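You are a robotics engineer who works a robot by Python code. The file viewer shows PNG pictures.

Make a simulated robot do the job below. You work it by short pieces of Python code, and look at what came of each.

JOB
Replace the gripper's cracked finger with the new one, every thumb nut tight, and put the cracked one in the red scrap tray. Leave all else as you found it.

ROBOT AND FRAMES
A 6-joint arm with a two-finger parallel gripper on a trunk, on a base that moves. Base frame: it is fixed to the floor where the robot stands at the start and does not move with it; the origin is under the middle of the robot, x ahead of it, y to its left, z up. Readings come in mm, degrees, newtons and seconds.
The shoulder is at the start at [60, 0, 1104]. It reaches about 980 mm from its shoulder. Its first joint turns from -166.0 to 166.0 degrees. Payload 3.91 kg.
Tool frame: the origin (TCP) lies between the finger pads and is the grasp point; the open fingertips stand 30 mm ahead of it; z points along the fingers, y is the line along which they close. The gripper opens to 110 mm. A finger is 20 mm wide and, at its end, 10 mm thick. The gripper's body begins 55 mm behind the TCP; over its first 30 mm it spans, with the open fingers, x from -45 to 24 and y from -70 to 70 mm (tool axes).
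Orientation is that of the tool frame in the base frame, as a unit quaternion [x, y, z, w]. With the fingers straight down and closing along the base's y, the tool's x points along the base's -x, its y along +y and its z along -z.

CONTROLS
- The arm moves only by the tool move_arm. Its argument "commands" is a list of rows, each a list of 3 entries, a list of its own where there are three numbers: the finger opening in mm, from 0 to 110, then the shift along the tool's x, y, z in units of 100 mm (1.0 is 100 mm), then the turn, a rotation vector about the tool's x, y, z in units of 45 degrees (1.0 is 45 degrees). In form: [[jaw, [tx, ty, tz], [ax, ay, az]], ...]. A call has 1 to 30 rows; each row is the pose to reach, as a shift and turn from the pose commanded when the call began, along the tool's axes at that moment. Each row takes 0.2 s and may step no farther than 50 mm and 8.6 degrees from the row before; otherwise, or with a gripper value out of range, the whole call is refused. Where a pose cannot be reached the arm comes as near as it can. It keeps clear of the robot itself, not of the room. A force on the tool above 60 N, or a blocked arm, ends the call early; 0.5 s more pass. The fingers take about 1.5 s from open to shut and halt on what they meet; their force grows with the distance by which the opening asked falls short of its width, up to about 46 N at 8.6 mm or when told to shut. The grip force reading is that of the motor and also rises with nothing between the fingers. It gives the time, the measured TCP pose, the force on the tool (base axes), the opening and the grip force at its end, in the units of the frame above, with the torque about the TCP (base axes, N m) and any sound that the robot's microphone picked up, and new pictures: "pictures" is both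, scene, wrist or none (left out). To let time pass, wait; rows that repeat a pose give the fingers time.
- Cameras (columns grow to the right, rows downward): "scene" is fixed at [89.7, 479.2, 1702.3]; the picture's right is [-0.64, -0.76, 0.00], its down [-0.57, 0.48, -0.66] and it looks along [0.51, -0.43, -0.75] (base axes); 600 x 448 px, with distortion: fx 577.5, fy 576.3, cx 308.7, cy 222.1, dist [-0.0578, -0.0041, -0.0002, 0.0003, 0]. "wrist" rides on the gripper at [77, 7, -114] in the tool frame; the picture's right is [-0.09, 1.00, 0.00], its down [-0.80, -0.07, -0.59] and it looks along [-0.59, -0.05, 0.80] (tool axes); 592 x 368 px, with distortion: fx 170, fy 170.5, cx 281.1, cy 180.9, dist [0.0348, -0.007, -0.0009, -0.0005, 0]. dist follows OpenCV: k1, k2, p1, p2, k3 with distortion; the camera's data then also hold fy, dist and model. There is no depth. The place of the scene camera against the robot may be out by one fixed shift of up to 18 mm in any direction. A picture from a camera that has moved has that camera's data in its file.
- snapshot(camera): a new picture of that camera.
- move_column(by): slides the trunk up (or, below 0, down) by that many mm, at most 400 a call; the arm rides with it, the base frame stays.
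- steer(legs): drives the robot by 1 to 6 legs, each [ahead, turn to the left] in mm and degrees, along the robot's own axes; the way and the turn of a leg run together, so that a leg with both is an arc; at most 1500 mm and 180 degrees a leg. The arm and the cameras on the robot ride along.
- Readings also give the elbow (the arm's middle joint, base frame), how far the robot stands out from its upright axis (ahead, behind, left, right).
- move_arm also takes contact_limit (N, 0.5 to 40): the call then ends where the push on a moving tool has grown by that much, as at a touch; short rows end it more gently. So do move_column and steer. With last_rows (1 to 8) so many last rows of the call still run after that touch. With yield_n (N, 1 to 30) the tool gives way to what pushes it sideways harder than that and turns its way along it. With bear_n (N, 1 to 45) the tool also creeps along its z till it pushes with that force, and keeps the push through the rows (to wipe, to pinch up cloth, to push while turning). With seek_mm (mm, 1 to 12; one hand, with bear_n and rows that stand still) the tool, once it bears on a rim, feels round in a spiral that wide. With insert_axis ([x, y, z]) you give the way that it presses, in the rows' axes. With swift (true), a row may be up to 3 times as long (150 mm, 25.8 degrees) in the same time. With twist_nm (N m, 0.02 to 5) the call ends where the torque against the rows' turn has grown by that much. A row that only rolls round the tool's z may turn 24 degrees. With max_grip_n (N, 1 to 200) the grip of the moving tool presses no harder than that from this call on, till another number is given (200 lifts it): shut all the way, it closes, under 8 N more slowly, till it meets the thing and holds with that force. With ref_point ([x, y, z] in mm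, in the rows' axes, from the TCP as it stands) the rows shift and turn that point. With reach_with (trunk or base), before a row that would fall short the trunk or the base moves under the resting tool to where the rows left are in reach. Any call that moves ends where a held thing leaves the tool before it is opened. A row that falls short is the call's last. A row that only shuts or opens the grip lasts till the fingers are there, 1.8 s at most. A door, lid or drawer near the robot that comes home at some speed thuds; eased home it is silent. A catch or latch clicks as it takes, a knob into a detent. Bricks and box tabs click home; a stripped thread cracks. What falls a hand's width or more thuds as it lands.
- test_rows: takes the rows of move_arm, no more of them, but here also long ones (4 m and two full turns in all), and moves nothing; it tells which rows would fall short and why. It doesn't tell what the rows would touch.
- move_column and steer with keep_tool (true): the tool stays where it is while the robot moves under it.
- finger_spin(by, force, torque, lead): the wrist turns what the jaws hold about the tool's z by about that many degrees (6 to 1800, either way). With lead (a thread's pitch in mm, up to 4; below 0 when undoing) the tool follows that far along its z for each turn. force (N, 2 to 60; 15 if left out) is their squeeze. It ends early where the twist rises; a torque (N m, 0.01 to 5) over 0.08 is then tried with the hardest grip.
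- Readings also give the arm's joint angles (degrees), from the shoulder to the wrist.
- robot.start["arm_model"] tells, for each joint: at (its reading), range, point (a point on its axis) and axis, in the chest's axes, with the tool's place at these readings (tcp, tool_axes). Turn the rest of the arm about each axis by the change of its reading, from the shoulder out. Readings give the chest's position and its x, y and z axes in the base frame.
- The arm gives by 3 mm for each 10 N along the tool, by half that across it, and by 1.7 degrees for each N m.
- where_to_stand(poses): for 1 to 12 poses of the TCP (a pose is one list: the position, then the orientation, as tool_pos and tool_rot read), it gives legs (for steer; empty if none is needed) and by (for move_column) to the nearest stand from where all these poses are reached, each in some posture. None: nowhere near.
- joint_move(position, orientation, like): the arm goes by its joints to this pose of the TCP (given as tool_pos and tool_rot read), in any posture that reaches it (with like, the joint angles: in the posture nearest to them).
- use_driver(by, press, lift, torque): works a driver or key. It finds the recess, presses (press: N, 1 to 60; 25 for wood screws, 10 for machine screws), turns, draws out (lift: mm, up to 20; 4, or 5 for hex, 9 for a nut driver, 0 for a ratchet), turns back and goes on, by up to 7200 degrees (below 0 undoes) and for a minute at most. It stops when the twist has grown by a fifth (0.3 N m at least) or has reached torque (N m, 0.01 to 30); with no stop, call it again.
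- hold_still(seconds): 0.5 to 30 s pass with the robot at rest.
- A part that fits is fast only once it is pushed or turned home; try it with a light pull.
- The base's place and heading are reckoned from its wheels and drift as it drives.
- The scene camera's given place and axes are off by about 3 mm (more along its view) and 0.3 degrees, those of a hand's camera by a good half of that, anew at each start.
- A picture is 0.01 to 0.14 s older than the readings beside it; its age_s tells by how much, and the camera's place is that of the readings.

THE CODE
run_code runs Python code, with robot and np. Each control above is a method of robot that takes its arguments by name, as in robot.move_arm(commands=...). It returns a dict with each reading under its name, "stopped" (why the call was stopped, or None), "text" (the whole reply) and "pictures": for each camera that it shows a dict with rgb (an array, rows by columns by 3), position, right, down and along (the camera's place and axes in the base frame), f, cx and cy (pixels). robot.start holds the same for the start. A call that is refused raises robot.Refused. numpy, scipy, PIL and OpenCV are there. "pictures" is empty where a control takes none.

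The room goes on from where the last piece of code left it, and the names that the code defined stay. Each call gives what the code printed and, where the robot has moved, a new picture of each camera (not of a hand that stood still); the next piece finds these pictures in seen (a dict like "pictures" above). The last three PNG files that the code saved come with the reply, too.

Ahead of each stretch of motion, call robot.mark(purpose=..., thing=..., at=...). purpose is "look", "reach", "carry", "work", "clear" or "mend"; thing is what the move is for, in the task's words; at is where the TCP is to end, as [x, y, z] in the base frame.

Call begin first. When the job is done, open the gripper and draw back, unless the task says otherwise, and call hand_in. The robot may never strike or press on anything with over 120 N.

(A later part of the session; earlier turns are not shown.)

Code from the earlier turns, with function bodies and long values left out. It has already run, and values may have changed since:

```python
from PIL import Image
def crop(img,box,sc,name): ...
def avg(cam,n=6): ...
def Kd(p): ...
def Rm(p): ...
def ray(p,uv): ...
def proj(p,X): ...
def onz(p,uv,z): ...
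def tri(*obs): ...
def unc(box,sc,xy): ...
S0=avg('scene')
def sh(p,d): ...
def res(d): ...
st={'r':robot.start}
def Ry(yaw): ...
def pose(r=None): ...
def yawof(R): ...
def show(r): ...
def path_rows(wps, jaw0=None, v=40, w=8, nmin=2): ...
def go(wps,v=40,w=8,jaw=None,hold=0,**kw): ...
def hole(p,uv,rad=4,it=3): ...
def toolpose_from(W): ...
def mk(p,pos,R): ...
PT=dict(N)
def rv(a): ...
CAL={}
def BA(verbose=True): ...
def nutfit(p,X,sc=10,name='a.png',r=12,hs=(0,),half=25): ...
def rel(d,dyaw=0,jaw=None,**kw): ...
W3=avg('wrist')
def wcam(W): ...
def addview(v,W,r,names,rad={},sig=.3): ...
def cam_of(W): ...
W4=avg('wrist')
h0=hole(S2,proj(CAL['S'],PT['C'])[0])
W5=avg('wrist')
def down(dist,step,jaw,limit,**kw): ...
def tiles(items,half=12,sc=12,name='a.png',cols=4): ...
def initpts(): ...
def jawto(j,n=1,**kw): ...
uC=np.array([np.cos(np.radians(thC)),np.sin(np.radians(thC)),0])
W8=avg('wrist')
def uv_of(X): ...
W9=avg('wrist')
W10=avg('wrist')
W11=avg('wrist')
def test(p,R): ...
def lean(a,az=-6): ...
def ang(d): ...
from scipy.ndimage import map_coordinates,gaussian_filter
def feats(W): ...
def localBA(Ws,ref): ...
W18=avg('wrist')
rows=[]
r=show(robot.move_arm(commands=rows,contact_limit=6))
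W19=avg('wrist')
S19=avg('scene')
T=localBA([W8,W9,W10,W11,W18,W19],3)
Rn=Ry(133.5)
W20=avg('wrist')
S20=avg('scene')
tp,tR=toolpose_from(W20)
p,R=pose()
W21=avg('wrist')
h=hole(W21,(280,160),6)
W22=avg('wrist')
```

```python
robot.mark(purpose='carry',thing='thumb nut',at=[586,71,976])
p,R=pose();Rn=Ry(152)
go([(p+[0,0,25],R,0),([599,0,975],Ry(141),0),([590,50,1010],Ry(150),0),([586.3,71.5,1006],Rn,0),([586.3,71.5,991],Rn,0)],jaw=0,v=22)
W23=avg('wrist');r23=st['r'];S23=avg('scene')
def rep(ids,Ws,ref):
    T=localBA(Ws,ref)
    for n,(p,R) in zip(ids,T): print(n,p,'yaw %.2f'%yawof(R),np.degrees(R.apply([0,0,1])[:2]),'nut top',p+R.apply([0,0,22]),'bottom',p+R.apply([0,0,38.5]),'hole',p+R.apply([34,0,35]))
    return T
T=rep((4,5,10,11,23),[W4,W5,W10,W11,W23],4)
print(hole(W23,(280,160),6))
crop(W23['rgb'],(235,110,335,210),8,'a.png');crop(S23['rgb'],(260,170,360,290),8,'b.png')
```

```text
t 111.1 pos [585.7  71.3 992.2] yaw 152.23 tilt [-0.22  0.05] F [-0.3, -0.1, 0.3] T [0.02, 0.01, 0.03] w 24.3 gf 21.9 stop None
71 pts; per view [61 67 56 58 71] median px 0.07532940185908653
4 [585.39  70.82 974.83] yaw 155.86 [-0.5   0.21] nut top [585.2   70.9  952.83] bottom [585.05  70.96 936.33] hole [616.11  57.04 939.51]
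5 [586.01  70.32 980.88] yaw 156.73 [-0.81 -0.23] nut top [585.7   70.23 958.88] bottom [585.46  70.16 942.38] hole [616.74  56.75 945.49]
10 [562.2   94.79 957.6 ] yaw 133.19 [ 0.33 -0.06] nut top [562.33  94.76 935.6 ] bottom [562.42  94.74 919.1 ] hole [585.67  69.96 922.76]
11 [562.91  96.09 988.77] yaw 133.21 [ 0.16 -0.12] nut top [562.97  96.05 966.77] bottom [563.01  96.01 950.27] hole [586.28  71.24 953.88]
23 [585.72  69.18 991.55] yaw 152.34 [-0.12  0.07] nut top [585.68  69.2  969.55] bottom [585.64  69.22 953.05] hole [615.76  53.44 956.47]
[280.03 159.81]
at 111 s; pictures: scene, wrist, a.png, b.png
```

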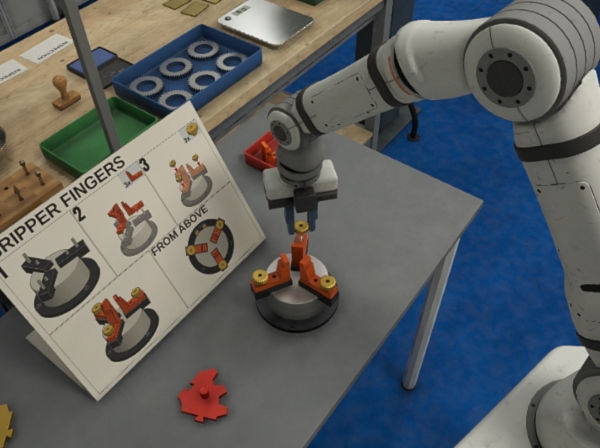

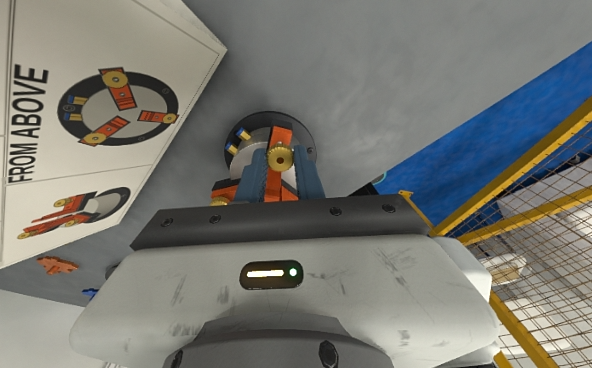

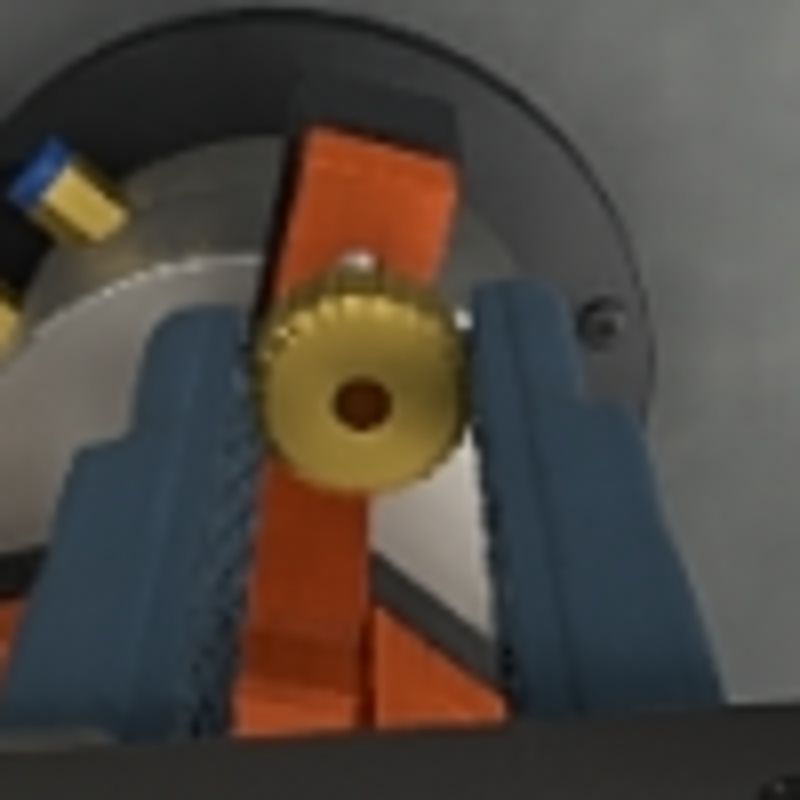

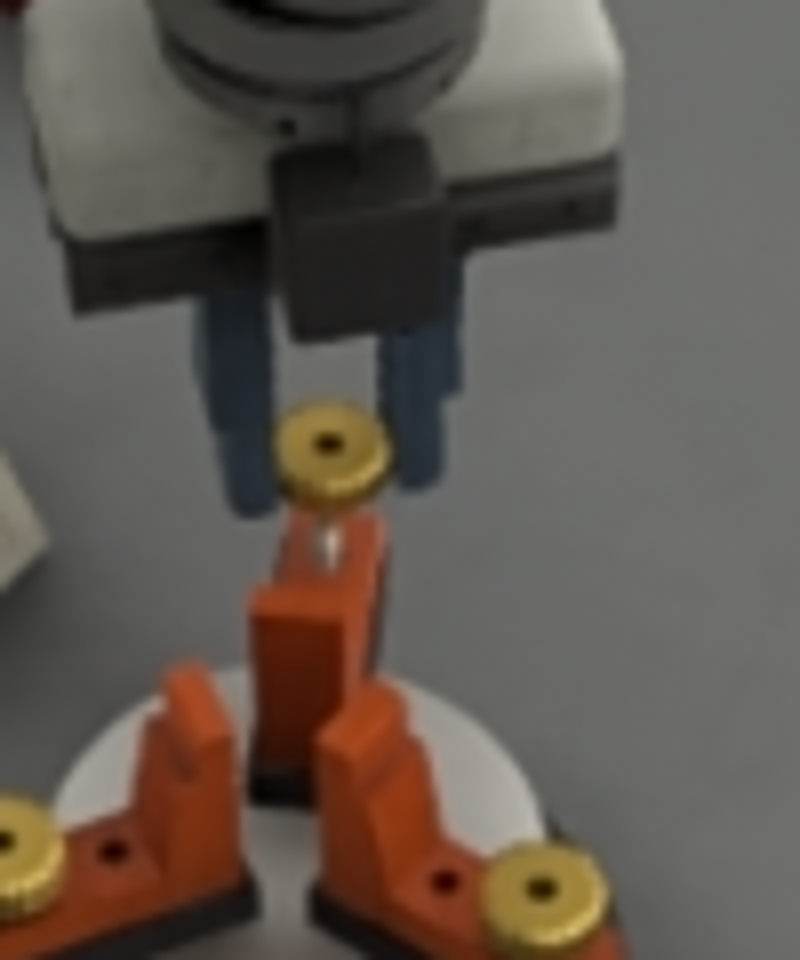

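```python
p,R=pose();rows=[]
for i in range(1,16):
    k=min(1,i/2);rows.append([0,[float(x) for x in R.inv().apply([-.25*k,1.3*k,-1.35*i])/100],[0,0,0]])
r=show(robot.move_arm(commands=rows,contact_limit=4))
W24=avg('wrist');r24=st['r'];S24=avg('scene')
T=rep((4,5,10,23,24),[W4,W5,W10,W23,W24],4)
print(hole(W24,(280,160),6),h0,hole(S24,h0))
crop(W24['rgb'],(235,110,335,210),8,'a.png');crop(S24['rgb'],(260,170,360,290),8,'b.png')
```

```text
t 114.0 pos [586.   72.2 975.8] yaw 152.23 tilt [-0.08  0.14] F [-0.9, -0.6, -1.4] T [0.02, -0.04, 0.0] w 24.3 gf 21.1 stop stopped in row 12: the force on the tool changed by as much as was asked; the commanded pose now lies on the row's line, as far along as the tool got
129 pts; per view [117 123  75 122 129] median px 0.07179765007313811
4 [585.69  71.39 974.73] yaw 155.83 [-0.52  0.18] nut top [585.49  71.46 952.73] bottom [585.34  71.51 936.24] hole [616.39  57.58 939.41]
5 [586.14  70.85 980.92] yaw 156.64 [-0.81 -0.27] nut top [585.83  70.75 958.92] bottom [585.6   70.67 942.42] hole [616.86  57.21 945.55]
10 [562.36  94.92 957.8 ] yaw 133.27 [ 0.23 -0.15] nut top [562.45  94.86 935.8 ] bottom [562.51  94.82 919.3 ] hole [585.8   70.07 922.96]
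23 [585.91  69.47 991.39] yaw 152.32 [-0.07  0.11] nut top [585.88  69.51 969.39] bottom [585.86  69.54 952.89] hole [615.97  53.73 956.32]
24 [585.32  71.31 976.24] yaw 152.27 [0.05 0.15] nut top [585.34  71.36 954.24] bottom [585.35  71.41 937.74] hole [615.44  55.58 941.22]
[280.   159.54] [300.09 232.95] [300.05 231.6 ]
at 114 s; pictures: scene, wrist, a.png, b.png
```

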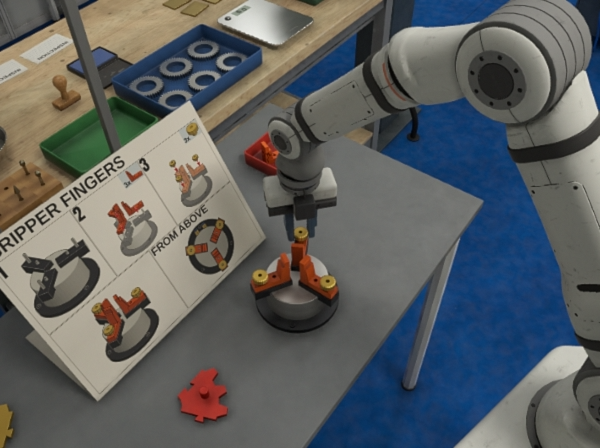

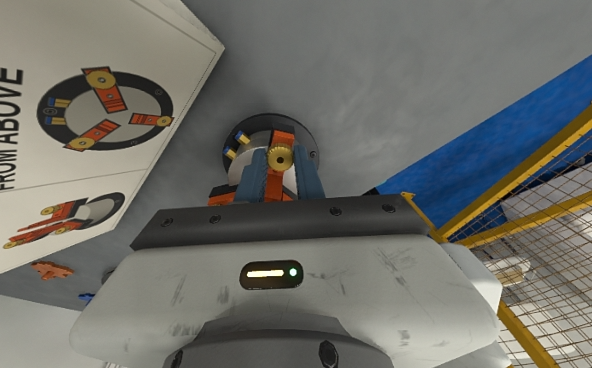

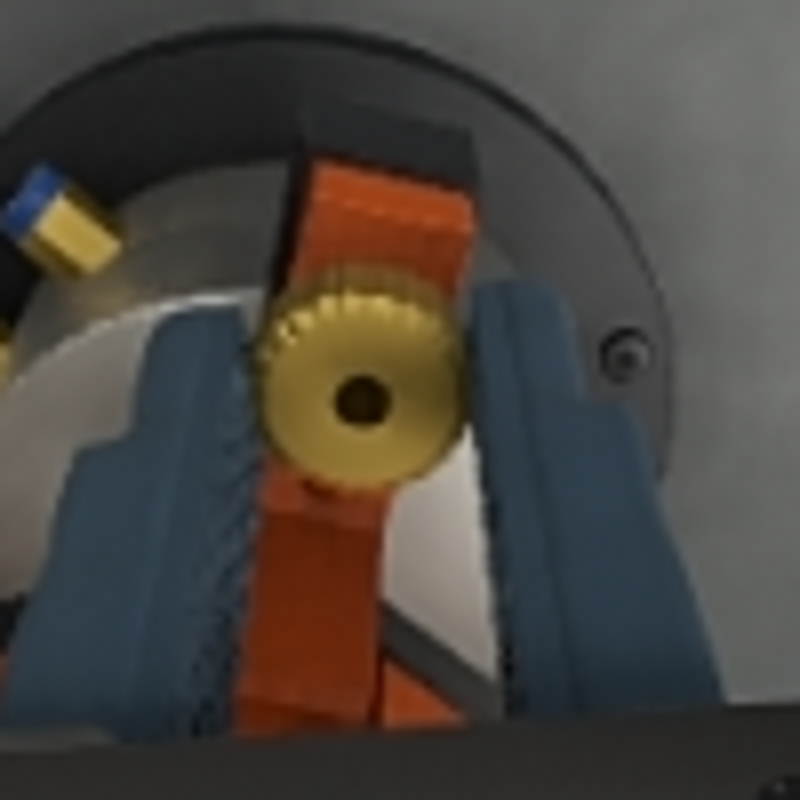

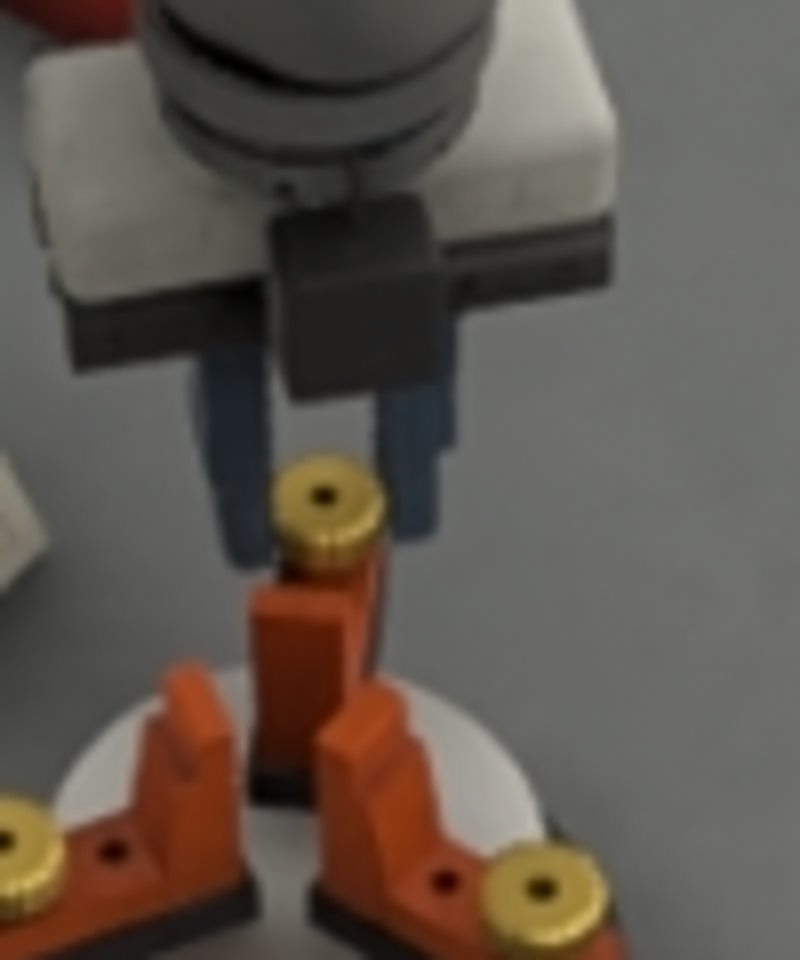

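```python
robot.mark(purpose='work',thing='thumb nut',at=[586,71.5,972])
r=show(robot.finger_spin(by=1800,force=15,torque=0.5,lead=1.0));print(r['text'])
W25=avg('wrist');r25=st['r'];S25=avg('scene')
print(hole(W25,(280,160),6),h0,hole(S25,h0),toolpose_from(W25)[0])
crop(W25['rgb'],(235,110,335,210),8,'a.png');crop(S25['rgb'],(260,170,360,290),8,'b.png')
```

```text
t 182.0 pos [585.9  72.4 971.9] yaw -119.90 tilt [-0.34 -0.33] F [0.1, 0.3, -0.4] T [0.01, 0.03, -0.02] w 39.3 gf 0.0 stop it turns too hard, or the strokes slip, at about 0.45 N m
time_s: 182.0
tool_pos: [585.9, 72.4, 971.9]
tool_rot: [0.866, 0.501, -0.004, 0.001]
contact_force: [0.1, 0.3, -0.4]
mean force: [-0.13, 0.03, 0.41]
torque: [0.01, 0.03, -0.02]
gripper_width: 39.3
finger_force: 0.0
joint angles: [-7.8, 33.0, 0.0, 103.6, -0.3, 43.6, 128.0]
elbow: [306.3, 31.6, 1418.6]
trunk travel left (down, up): [-529.0, 81.0]
robot x, y, heading: [1.2, 1.4, -0.1]
stands out: [655.0, 260.0, 263.0, 263.0]
chest position: [0.3, 0.4, 1103.9]
chest axes: [[1.0, 0.0, -0.0001], [0.0, 1.0, 0.0], [0.0001, 0.0, 1.0]]
fingers rolled: 1510.0
strokes: 11
stopped: it turns too hard, or the strokes slip, at about 0.45 N m
[279.62 160.77] [300.09 232.95] [300.44 227.38] [584.64  70.69 971.39]
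at 182 s; pictures: scene, wrist, a.png, b.png
```

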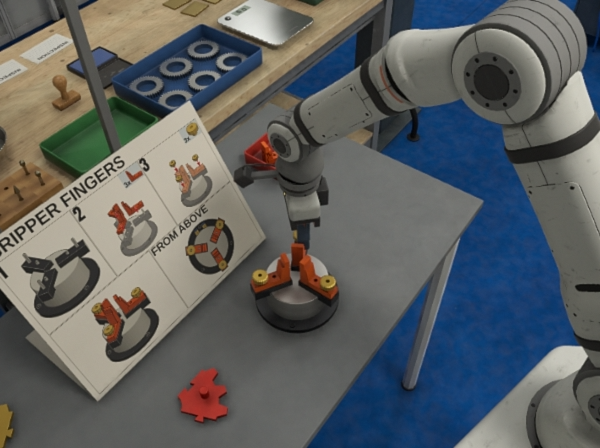

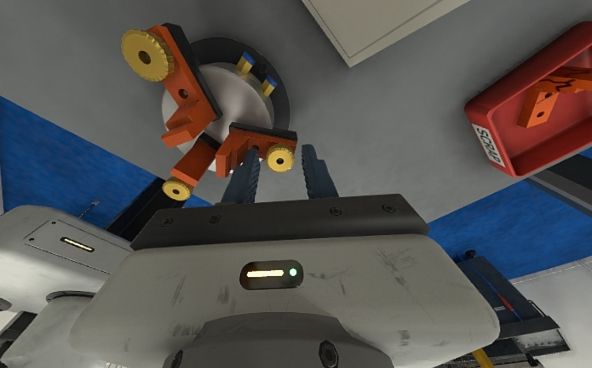

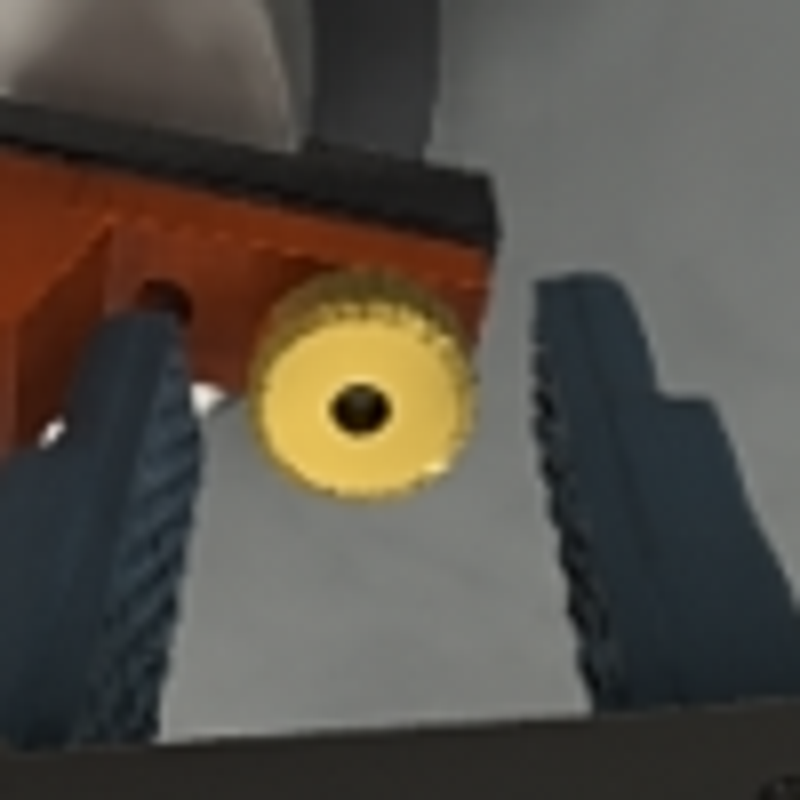

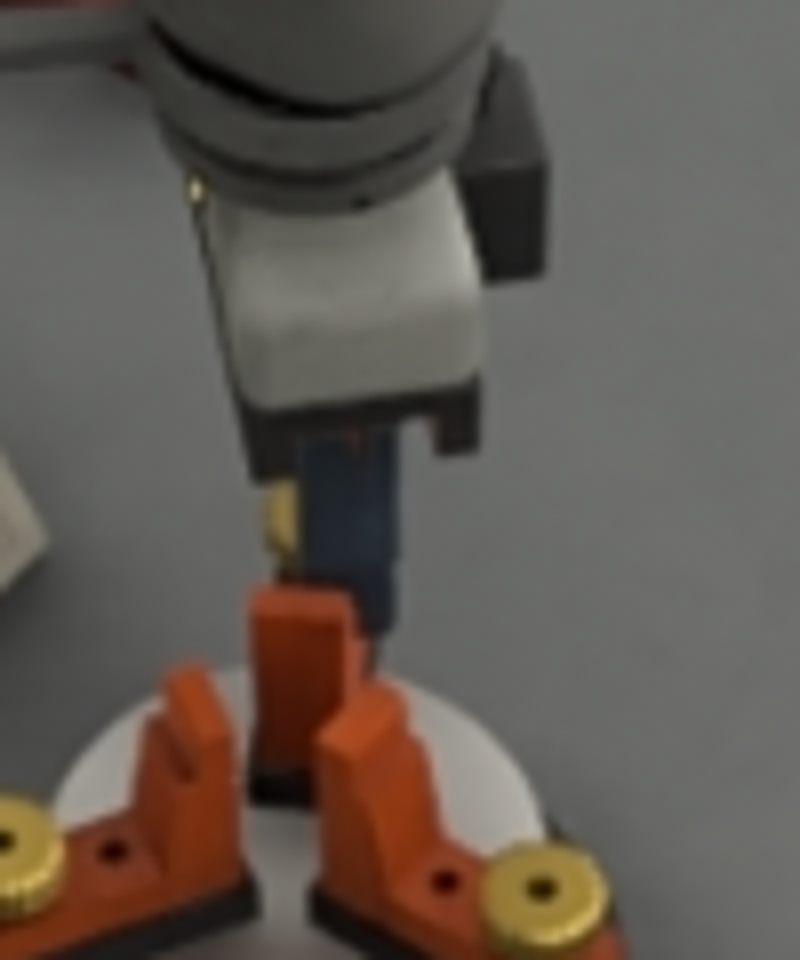

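```python
robot.mark(purpose='reach',thing='second thumb nut',at=[559.4,179,972])
p,R=pose();st['jaw']=39.3;Rn=Ry(-78)
go([(p+[0,0,42],R,39.3),([577,130,1020],Ry(-97),39.3),([560,178,1012],Rn,39.3),([559.8,180,995],Rn,39.3)],jaw=39.3,v=22)
W26=avg('wrist');r26=st['r'];S26=avg('scene');tp,tR=toolpose_from(W26);print(tp)
h=hole(W26,proj(cam_of(W26),PT['L'])[0],6);print(h,onz(cam_of(W26),h,950.2)-tp)
for n in 'CLR':print(n,hole(S0,proj(CAL['S'],PT[n])[0]),hole(S26,proj(CAL['S'],PT[n])[0]))
crop(W26['rgb'],(205,90,355,210),6,'a.png');crop(S26['rgb'],(230,210,360,345),7,'c.png')
```

```text
t 184.4 pos [559.2 179.3 992.7] yaw -77.82 tilt [ 0.09 -0.07] F [0.4, 0.1, 0.2] T [0.01, 0.02, -0.02] w 39.3 gf 0.1 stop None
[558.5  177.66 992.  ]
[280.22 148.87] [  0.18   1.29 -41.8 ]
C [300.08 232.92] [300.08 232.94]
L [259.57 274.77] [259.36 274.97]
R [327.23 280.67] [327.26 280.62]
at 184 s; pictures: scene, wrist, a.png, c.png
```

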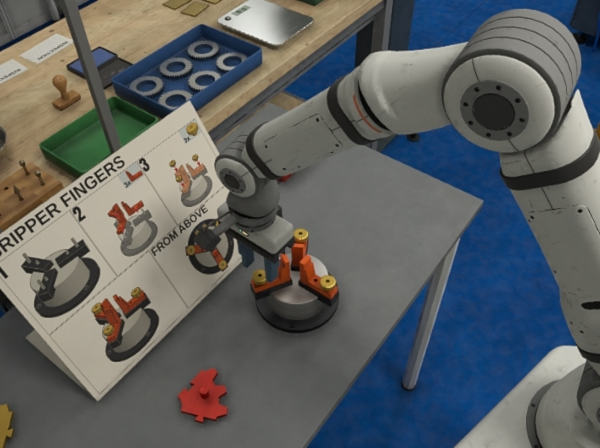

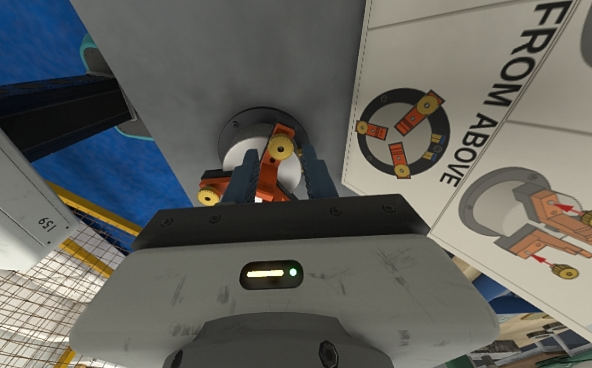

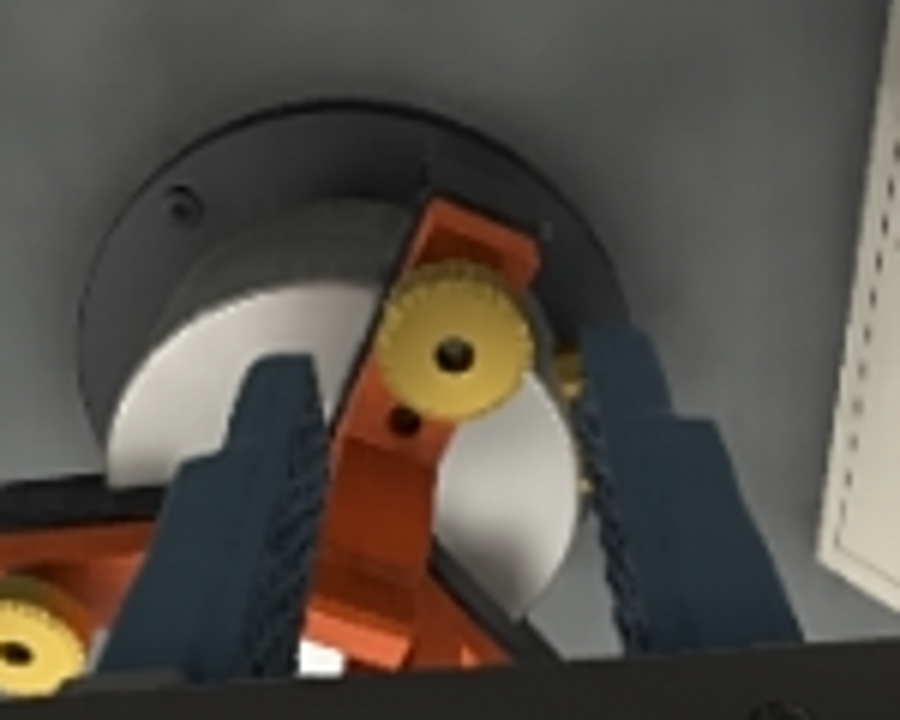

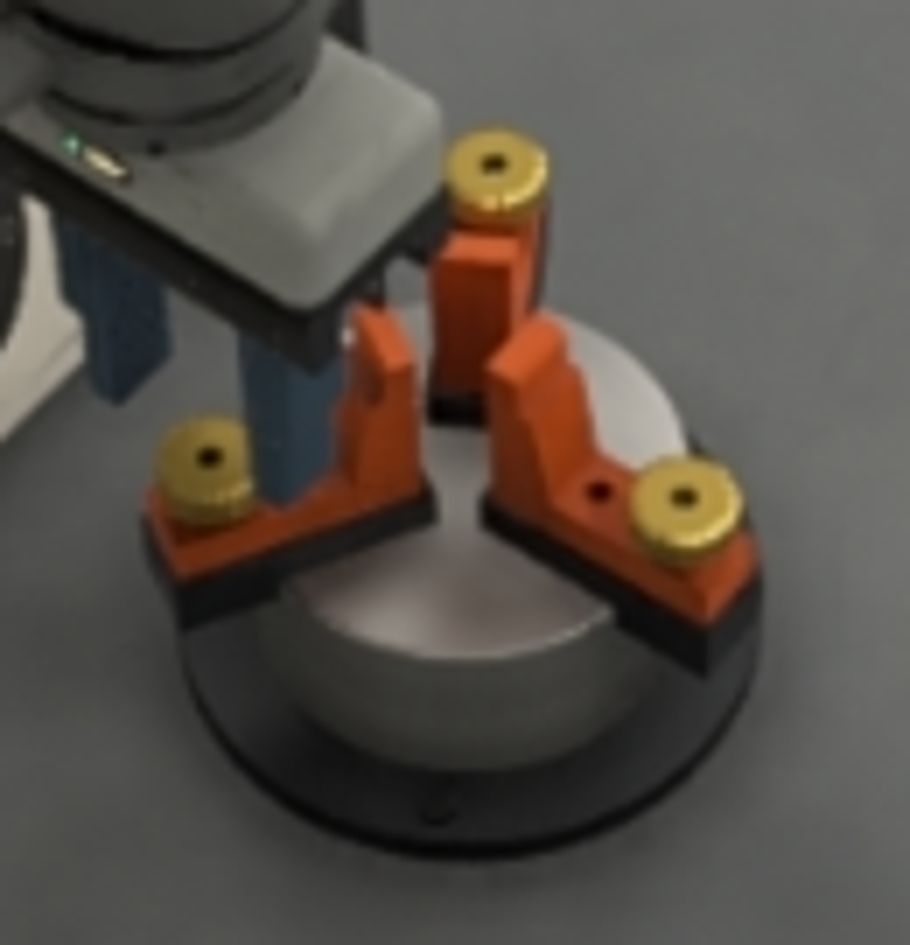

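```python
p,R=pose()
go([(p+[.3,1.3,-8],R,39.3),(p+[.3,1.3,-20.5],R,39.3)],jaw=39.3,v=8)
W27=avg('wrist');h=hole(W27,(280,160),6);print(h,toolpose_from(W27)[0])
assert np.linalg.norm(h-(280,160.2))<2.2
robot.mark(purpose='work',thing='second thumb nut',at=[559.4,179,972])
r=show(robot.finger_spin(by=60,force=15,torque=0.5,lead=1.0));print(r['text'])
W28=avg('wrist')
crop(W27['rgb'],(235,110,335,210),8,'a.png');crop(W28['rgb'],(235,110,335,210),8,'b.png')
```

```text
t 185.7 pos [558.7 180.1 973.6] yaw -77.82 tilt [ 0.18 -0.14] F [-0.8, -0.1, -0.5] T [0.01, 0.03, 0.04] w 39.3 gf 0.0 stop None
[279.58 159.9 ] [559.69 180.06 973.28]
t 194.3 pos [558.5 179.6 973.5] yaw -76.93 tilt [0.07 0.09] F [-0.4, 0.0, -0.2] T [-0.03, -0.02, -0.03] w 39.7 gf 0.0 stop None
time_s: 194.3
tool_pos: [558.5, 179.6, 973.5]
tool_rot: [0.622, 0.783, 0.001, 0.0]
contact_force: [-0.4, 0.0, -0.2]
mean force: [0.19, -0.38, 0.2]
torque: [-0.03, -0.02, -0.03]
gripper_width: 39.7
finger_force: 0.0
joint angles: [-19.8, 32.6, 0.0, 103.8, 0.2, 43.3, 96.6]
elbow: [293.4, 85.1, 1420.6]
trunk travel left (down, up): [-529.0, 81.0]
robot x, y, heading: [1.2, 1.4, -0.1]
stands out: [619.0, 260.0, 281.0, 263.0]
chest position: [0.3, 0.5, 1103.9]
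chest axes: [[1.0, 0.0, -0.0002], [0.0, 1.0, 0.0], [0.0002, 0.0, 1.0]]
fingers rolled: 60.0
strokes: 2
at 194 s; pictures: scene, wrist, a.png, b.png
```

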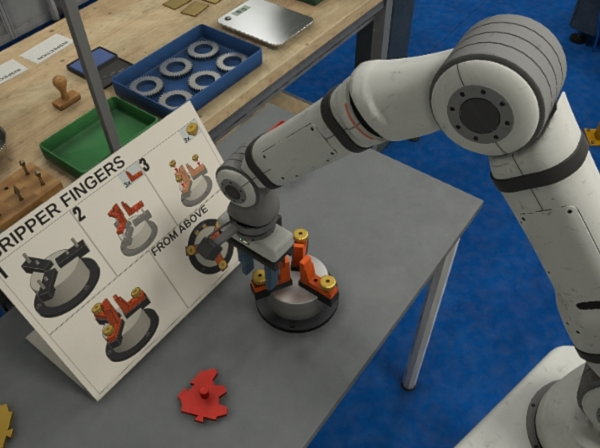

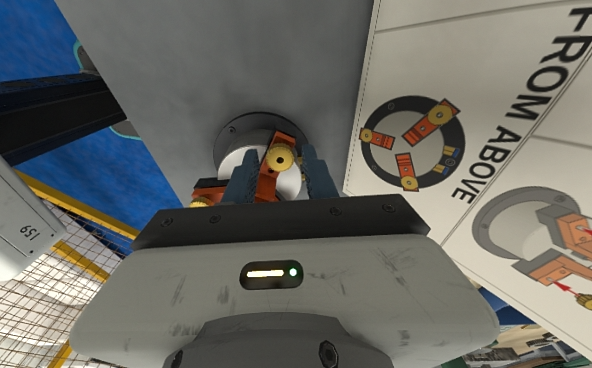

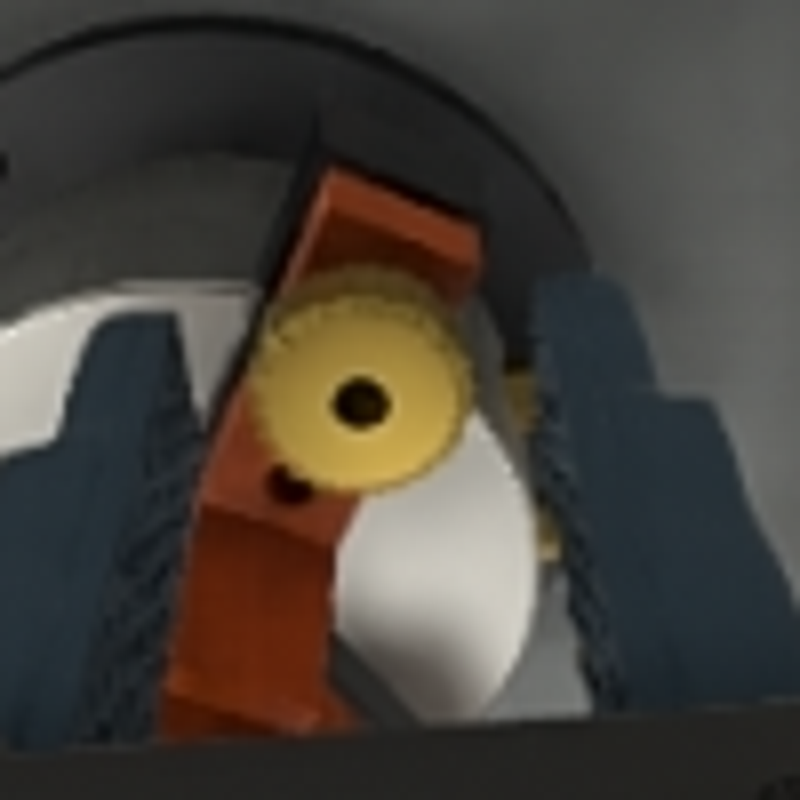

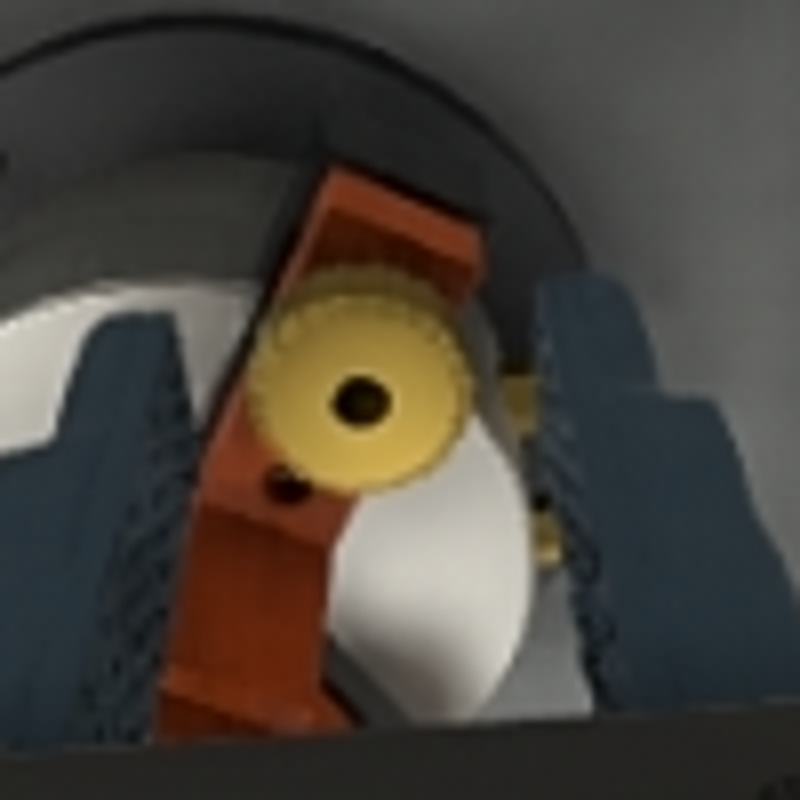

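```python
r=show(robot.finger_spin(by=360,force=15,torque=0.5,lead=1.0));print(r['text'])
W29=avg('wrist');S29=avg('scene')
for n in 'CLR':print(n,hole(S0,proj(CAL['S'],PT[n])[0]),hole(S29,proj(CAL['S'],PT[n])[0]))
crop(W29['rgb'],(235,110,335,210),8,'b.png')
```

```text
t 212.5 pos [559.1 179.  972.3] yaw -77.18 tilt [0.29 0.36] F [-0.3, 0.8, -1.1] T [0.01, 0.01, 0.0] w 38.8 gf 0.0 stop None
time_s: 212.5
tool_pos: [559.1, 179.0, 972.3]
tool_rot: [0.624, 0.782, 0.004, 0.0]
contact_force: [-0.3, 0.8, -1.1]
mean force: [-0.63, 0.15, 0.37]
torque: [0.01, 0.01, 0.0]
gripper_width: 38.8
finger_force: 0.0
joint angles: [-19.6, 32.6, 0.0, 104.0, 0.3, 42.9, 96.5]
elbow: [292.7, 81.5, 1420.6]
trunk travel left (down, up): [-529.0, 81.0]
robot x, y, heading: [1.2, 1.4, -0.1]
stands out: [620.0, 260.0, 280.0, 263.0]
chest position: [0.3, 0.5, 1103.9]
chest axes: [[1.0, 0.0, -0.0002], [0.0, 1.0, -0.0001], [0.0002, 0.0001, 1.0]]
fingers rolled: 360.0
strokes: 3
C [300.08 232.92] [300.08 232.94]
L [259.57 274.77] [259.38 274.98]
R [327.23 280.67] [327.26 280.62]
at 213 s; pictures: scene, wrist, b.png
```

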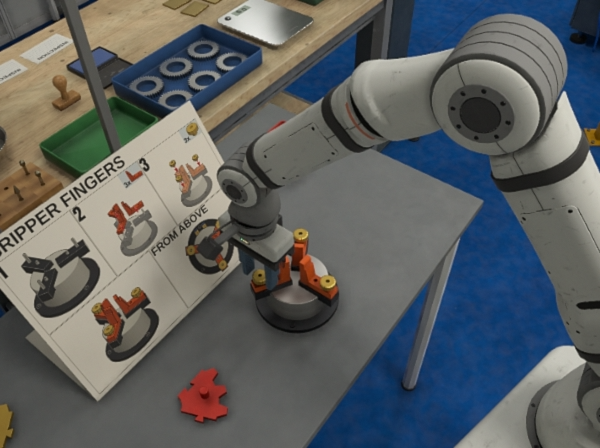

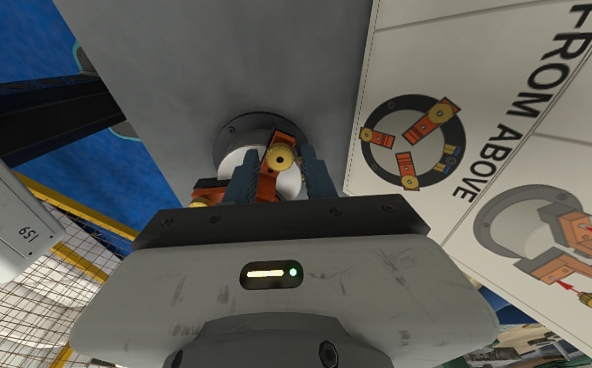

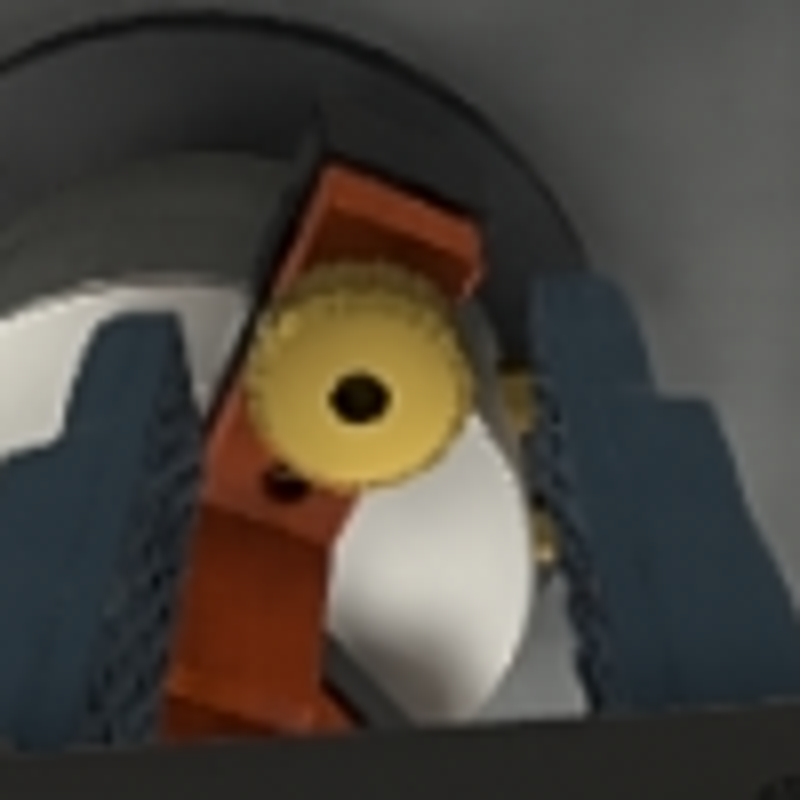

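```python
jawto(0,max_grip_n=35)
Wa=avg('wrist')
rows=[[0,[0,0,0],[0,0,1.5*i/45]] for i in range(1,17)]
r=show(robot.move_arm(commands=rows,twist_nm=0.35));print(r['text'])
Wb=avg('wrist')
crop(Wa['rgb'],(235,110,335,210),8,'a.png');crop(Wb['rgb'],(235,110,335,210),8,'b.png')
```

```text
t 213.7 pos [558.8 178.9 971.9] yaw -77.18 tilt [0.29 0.36] F [-1.8, 0.1, 0.2] T [-0.01, -0.09, 0.02] w 24.5 gf 31.1 stop None
t 218.0 pos [558.7 179.  971.9] yaw -88.79 tilt [0.24 0.08] F [-0.7, 0.0, 1.4] T [-0.01, 0.05, 0.06] w 24.6 gf 30.9 stop stopped in row 9: the torque grew by the amount asked; the commanded pose is now the measured one
time_s: 218.0
tool_pos: [558.7, 179.0, 971.9]
tool_rot: [0.7, 0.715, 0.002, 0.001]
contact_force: [-0.7, 0.0, 1.4]
torque: [-0.01, 0.05, 0.06]
gripper_width: 24.6
finger_force: 30.9
joint angles: [-19.8, 32.7, 0.0, 103.9, -0.1, 43.2, 108.7]
elbow: [292.6, 84.7, 1421.5]
joints allow a turn about the tool's z of: [60.0, -280.0]
trunk travel left (down, up): [-529.0, 81.0]
robot x, y, heading: [1.2, 1.4, -0.1]
stands out: [616.0, 260.0, 282.0, 263.0]
chest position: [0.2, 0.4, 1103.9]
chest axes: [[1.0, 0.0, -0.0001], [0.0, 1.0, 0.0], [0.0001, 0.0, 1.0]]
stopped in row 9: the torque grew by the amount asked; the commanded pose is now the measured one
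at 218 s; pictures: scene, wrist, a.png, b.png
```

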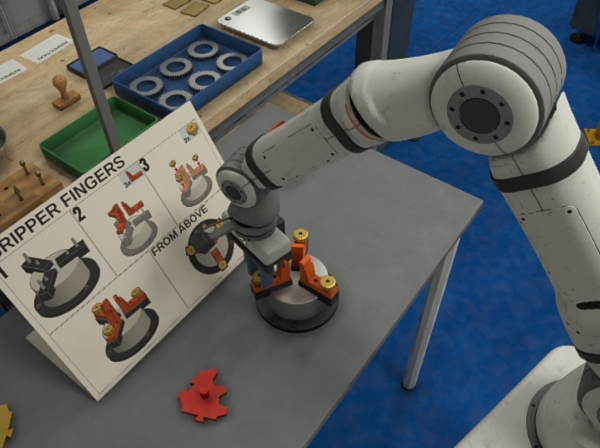

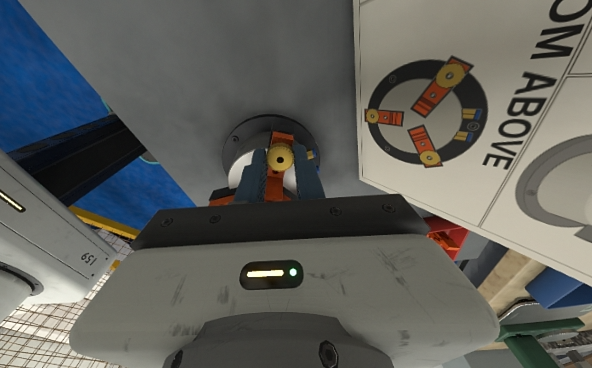

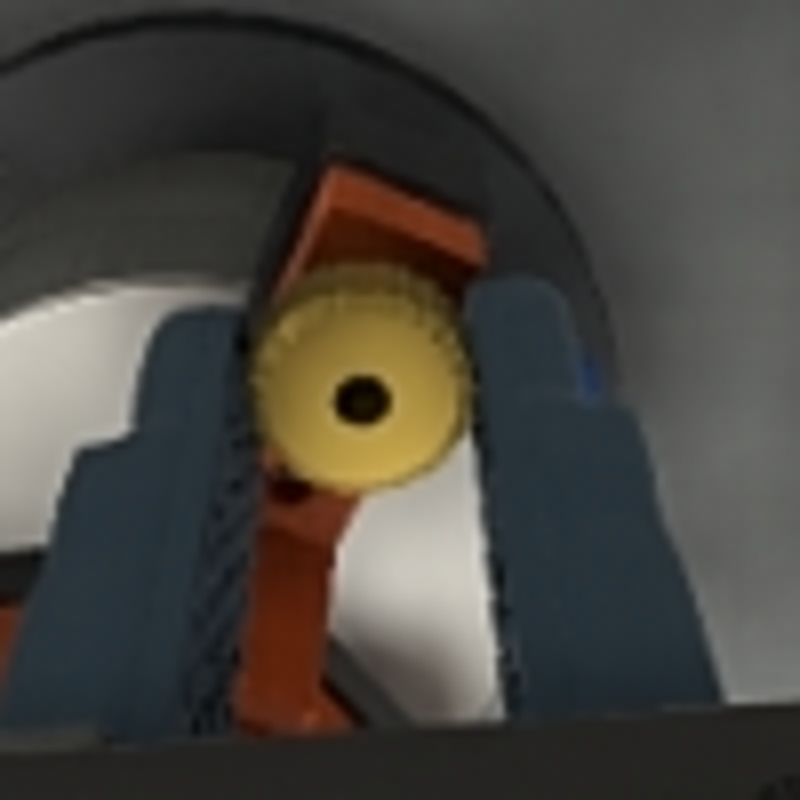

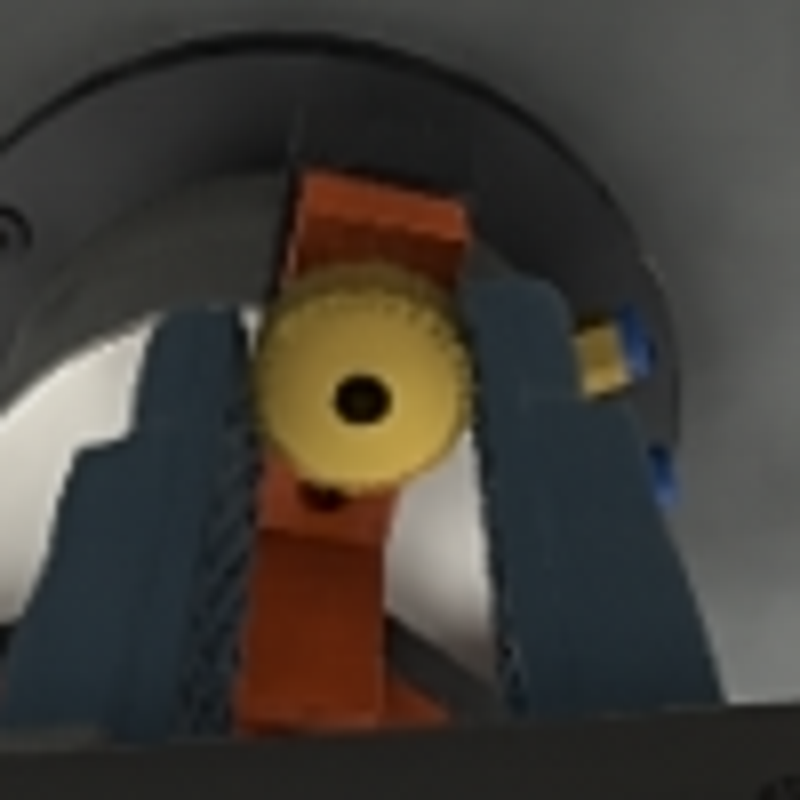

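```python
def knurl(W,h=None,zt=950.2):
    cam=cam_of(W);h=hole(W,(280,160),6) if h is None else h;X=onz(cam,h,zt)
    t=np.radians(np.arange(0,360,.5));g=W['rgb'][:,:,1].astype(float);out=[]
    for r_,dz in[(10.5,0),(11,0),(11.5,-.3),(12,-.7),(12.5,-1.2),(12.7,-2.5),(12.7,-4),(12.7,-5.5)]:
        uv=proj(cam,X+np.c_[r_*np.cos(t),r_*np.sin(t),dz+0*t]);I=map_coordinates(g,[uv[:,1],uv[:,0]],order=3)
        out.append(I-gaussian_filter(I,14,mode='wrap'))
    return np.array(out),t
ims=[]
for n,W in(('27',W27),('28',W28),('29',W29),('a',Wa),('b',Wb),('C3',W3),('C25',W25)):
    K,t=knurl(W);Fq=np.fft.rfft(K[1:4].mean(0));k=np.argsort(-np.abs(Fq[15:60]))[:3]+15
    print(n,k,np.abs(Fq[k]),[(m,round(float(-np.degrees(np.angle(Fq[m]))/m),2)) for m in k[:1]],'30:',round(float(-np.degrees(np.angle(Fq[30]))/30),2))
    ims.append(np.vstack([np.repeat(np.clip(128+K*6,0,255),8,0),np.zeros((4,720))]))
Image.fromarray(np.vstack(ims).astype(np.uint8)).resize((1440,68*7*2)).save('a.png')
```

```text
27 [25 15 19] [624.74 614.3  574.01] [(np.int64(25), -7.07)] 30: 2.07
28 [20 19 24] [737.87 707.4  474.96] [(np.int64(20), -0.69)] 30: 0.54
29 [18 21 16] [1032.19  900.72  709.31] [(np.int64(18), -1.73)] 30: -1.88
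a [20 21 18] [788.13 703.61 692.19] [(np.int64(20), -1.83)] 30: -1.7
b [21 29 26] [628.61 611.79 601.74] [(np.int64(21), -7.3)] 30: 1.67
C3 [23 20 22] [1954.71 1781.05 1760.1 ] [(np.int64(23), -2.59)] 30: 0.56
C25 [21 20 18] [1338.04 1272.06 1259.65] [(np.int64(21), 6.21)] 30: -3.76
at 218 s; pictures: a.png
```

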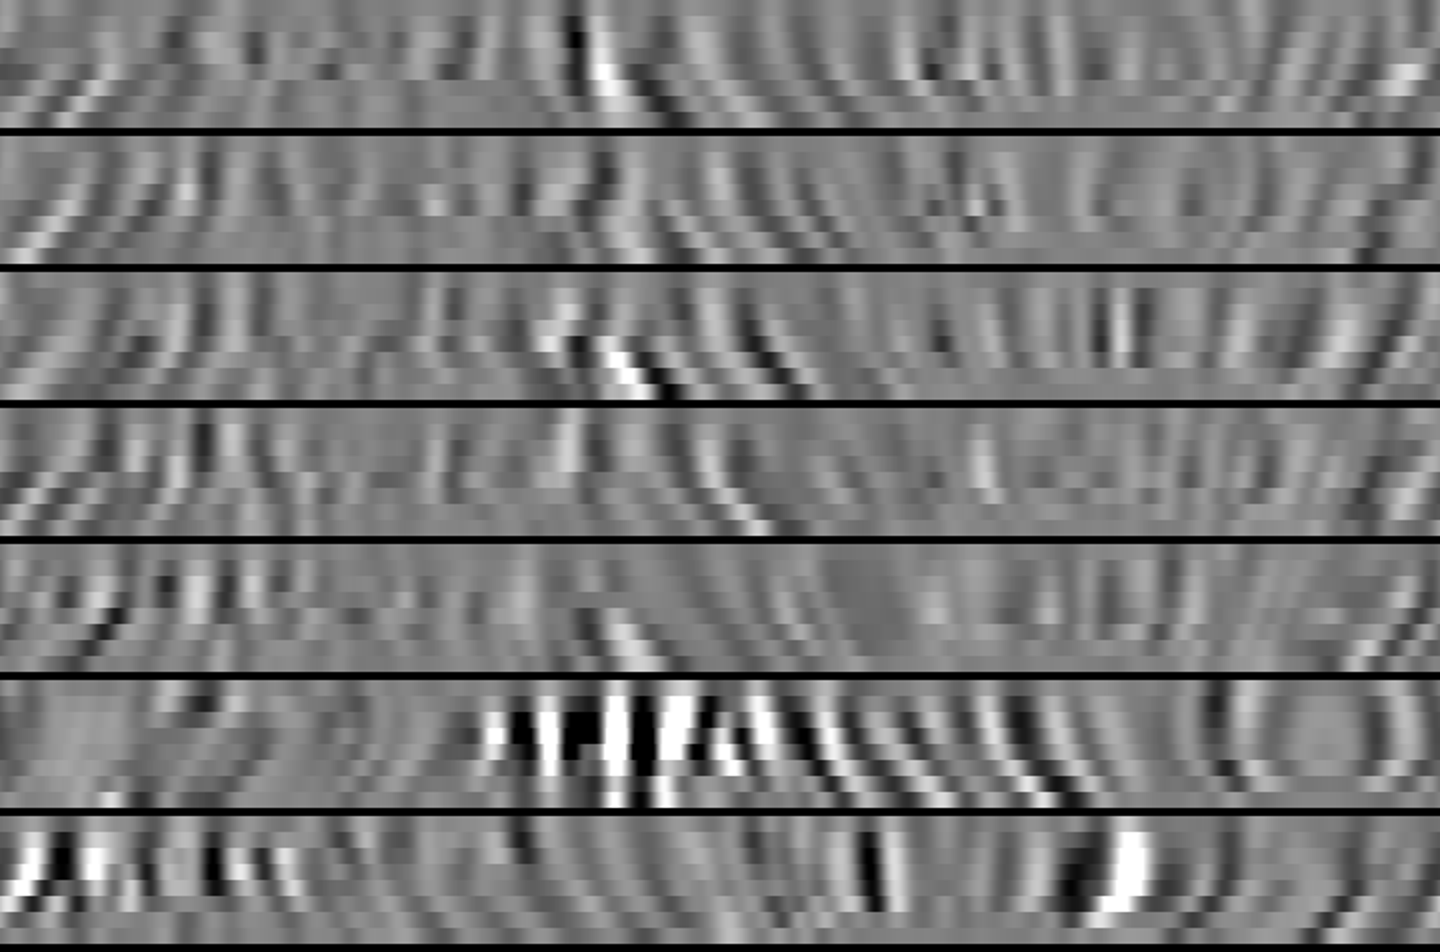

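```python
robot.mark(purpose='clear',thing='second thumb nut',at=[559,179,1012])
jawto(38)
robot.mark(purpose='reach',thing='third thumb nut',at=[479.4,102.5,972])
p,R=pose();Rn=Ry(-18)
go([(p+[0,0,36],R,38),([512,150,1018],Ry(-55),38),([480,104,1008],Rn,38),([479.4,103,993],Rn,38)],jaw=38,v=20)
W30=avg('wrist');S30=avg('scene');tp,tR=toolpose_from(W30);print(tp)
h=hole(W30,proj(cam_of(W30),PT['R'])[0],6);dR=onz(cam_of(W30),h,950.2)-tp;print(h,dR)
for n in 'CL':print(n,hole(S0,proj(CAL['S'],PT[n])[0]),hole(S30,proj(CAL['S'],PT[n])[0]))
crop(W30['rgb'],(205,90,355,210),6,'a.png')
```

```text
t 218.8 pos [560.2 178.8 971.2] yaw -88.79 tilt [0.24 0.08] F [-0.1, -0.5, 0.0] T [0.03, 0.03, 0.0] w 38.5 gf 0.0 stop None
t 222.1 pos [477.3 102.5 995.1] yaw -17.83 tilt [0. 0.] F [0.3, -0.4, 0.7] T [0.03, 0.04, 0.0] w 38.5 gf 0.0 stop None
[477.51 102.51 994.14]
[281.32 150.83] [  2.36   0.38 -43.94]
C [300.08 232.92] [307.05 230.  ]
L [259.57 274.77] [259.59 274.79]
at 222 s; pictures: scene, wrist, a.png
```

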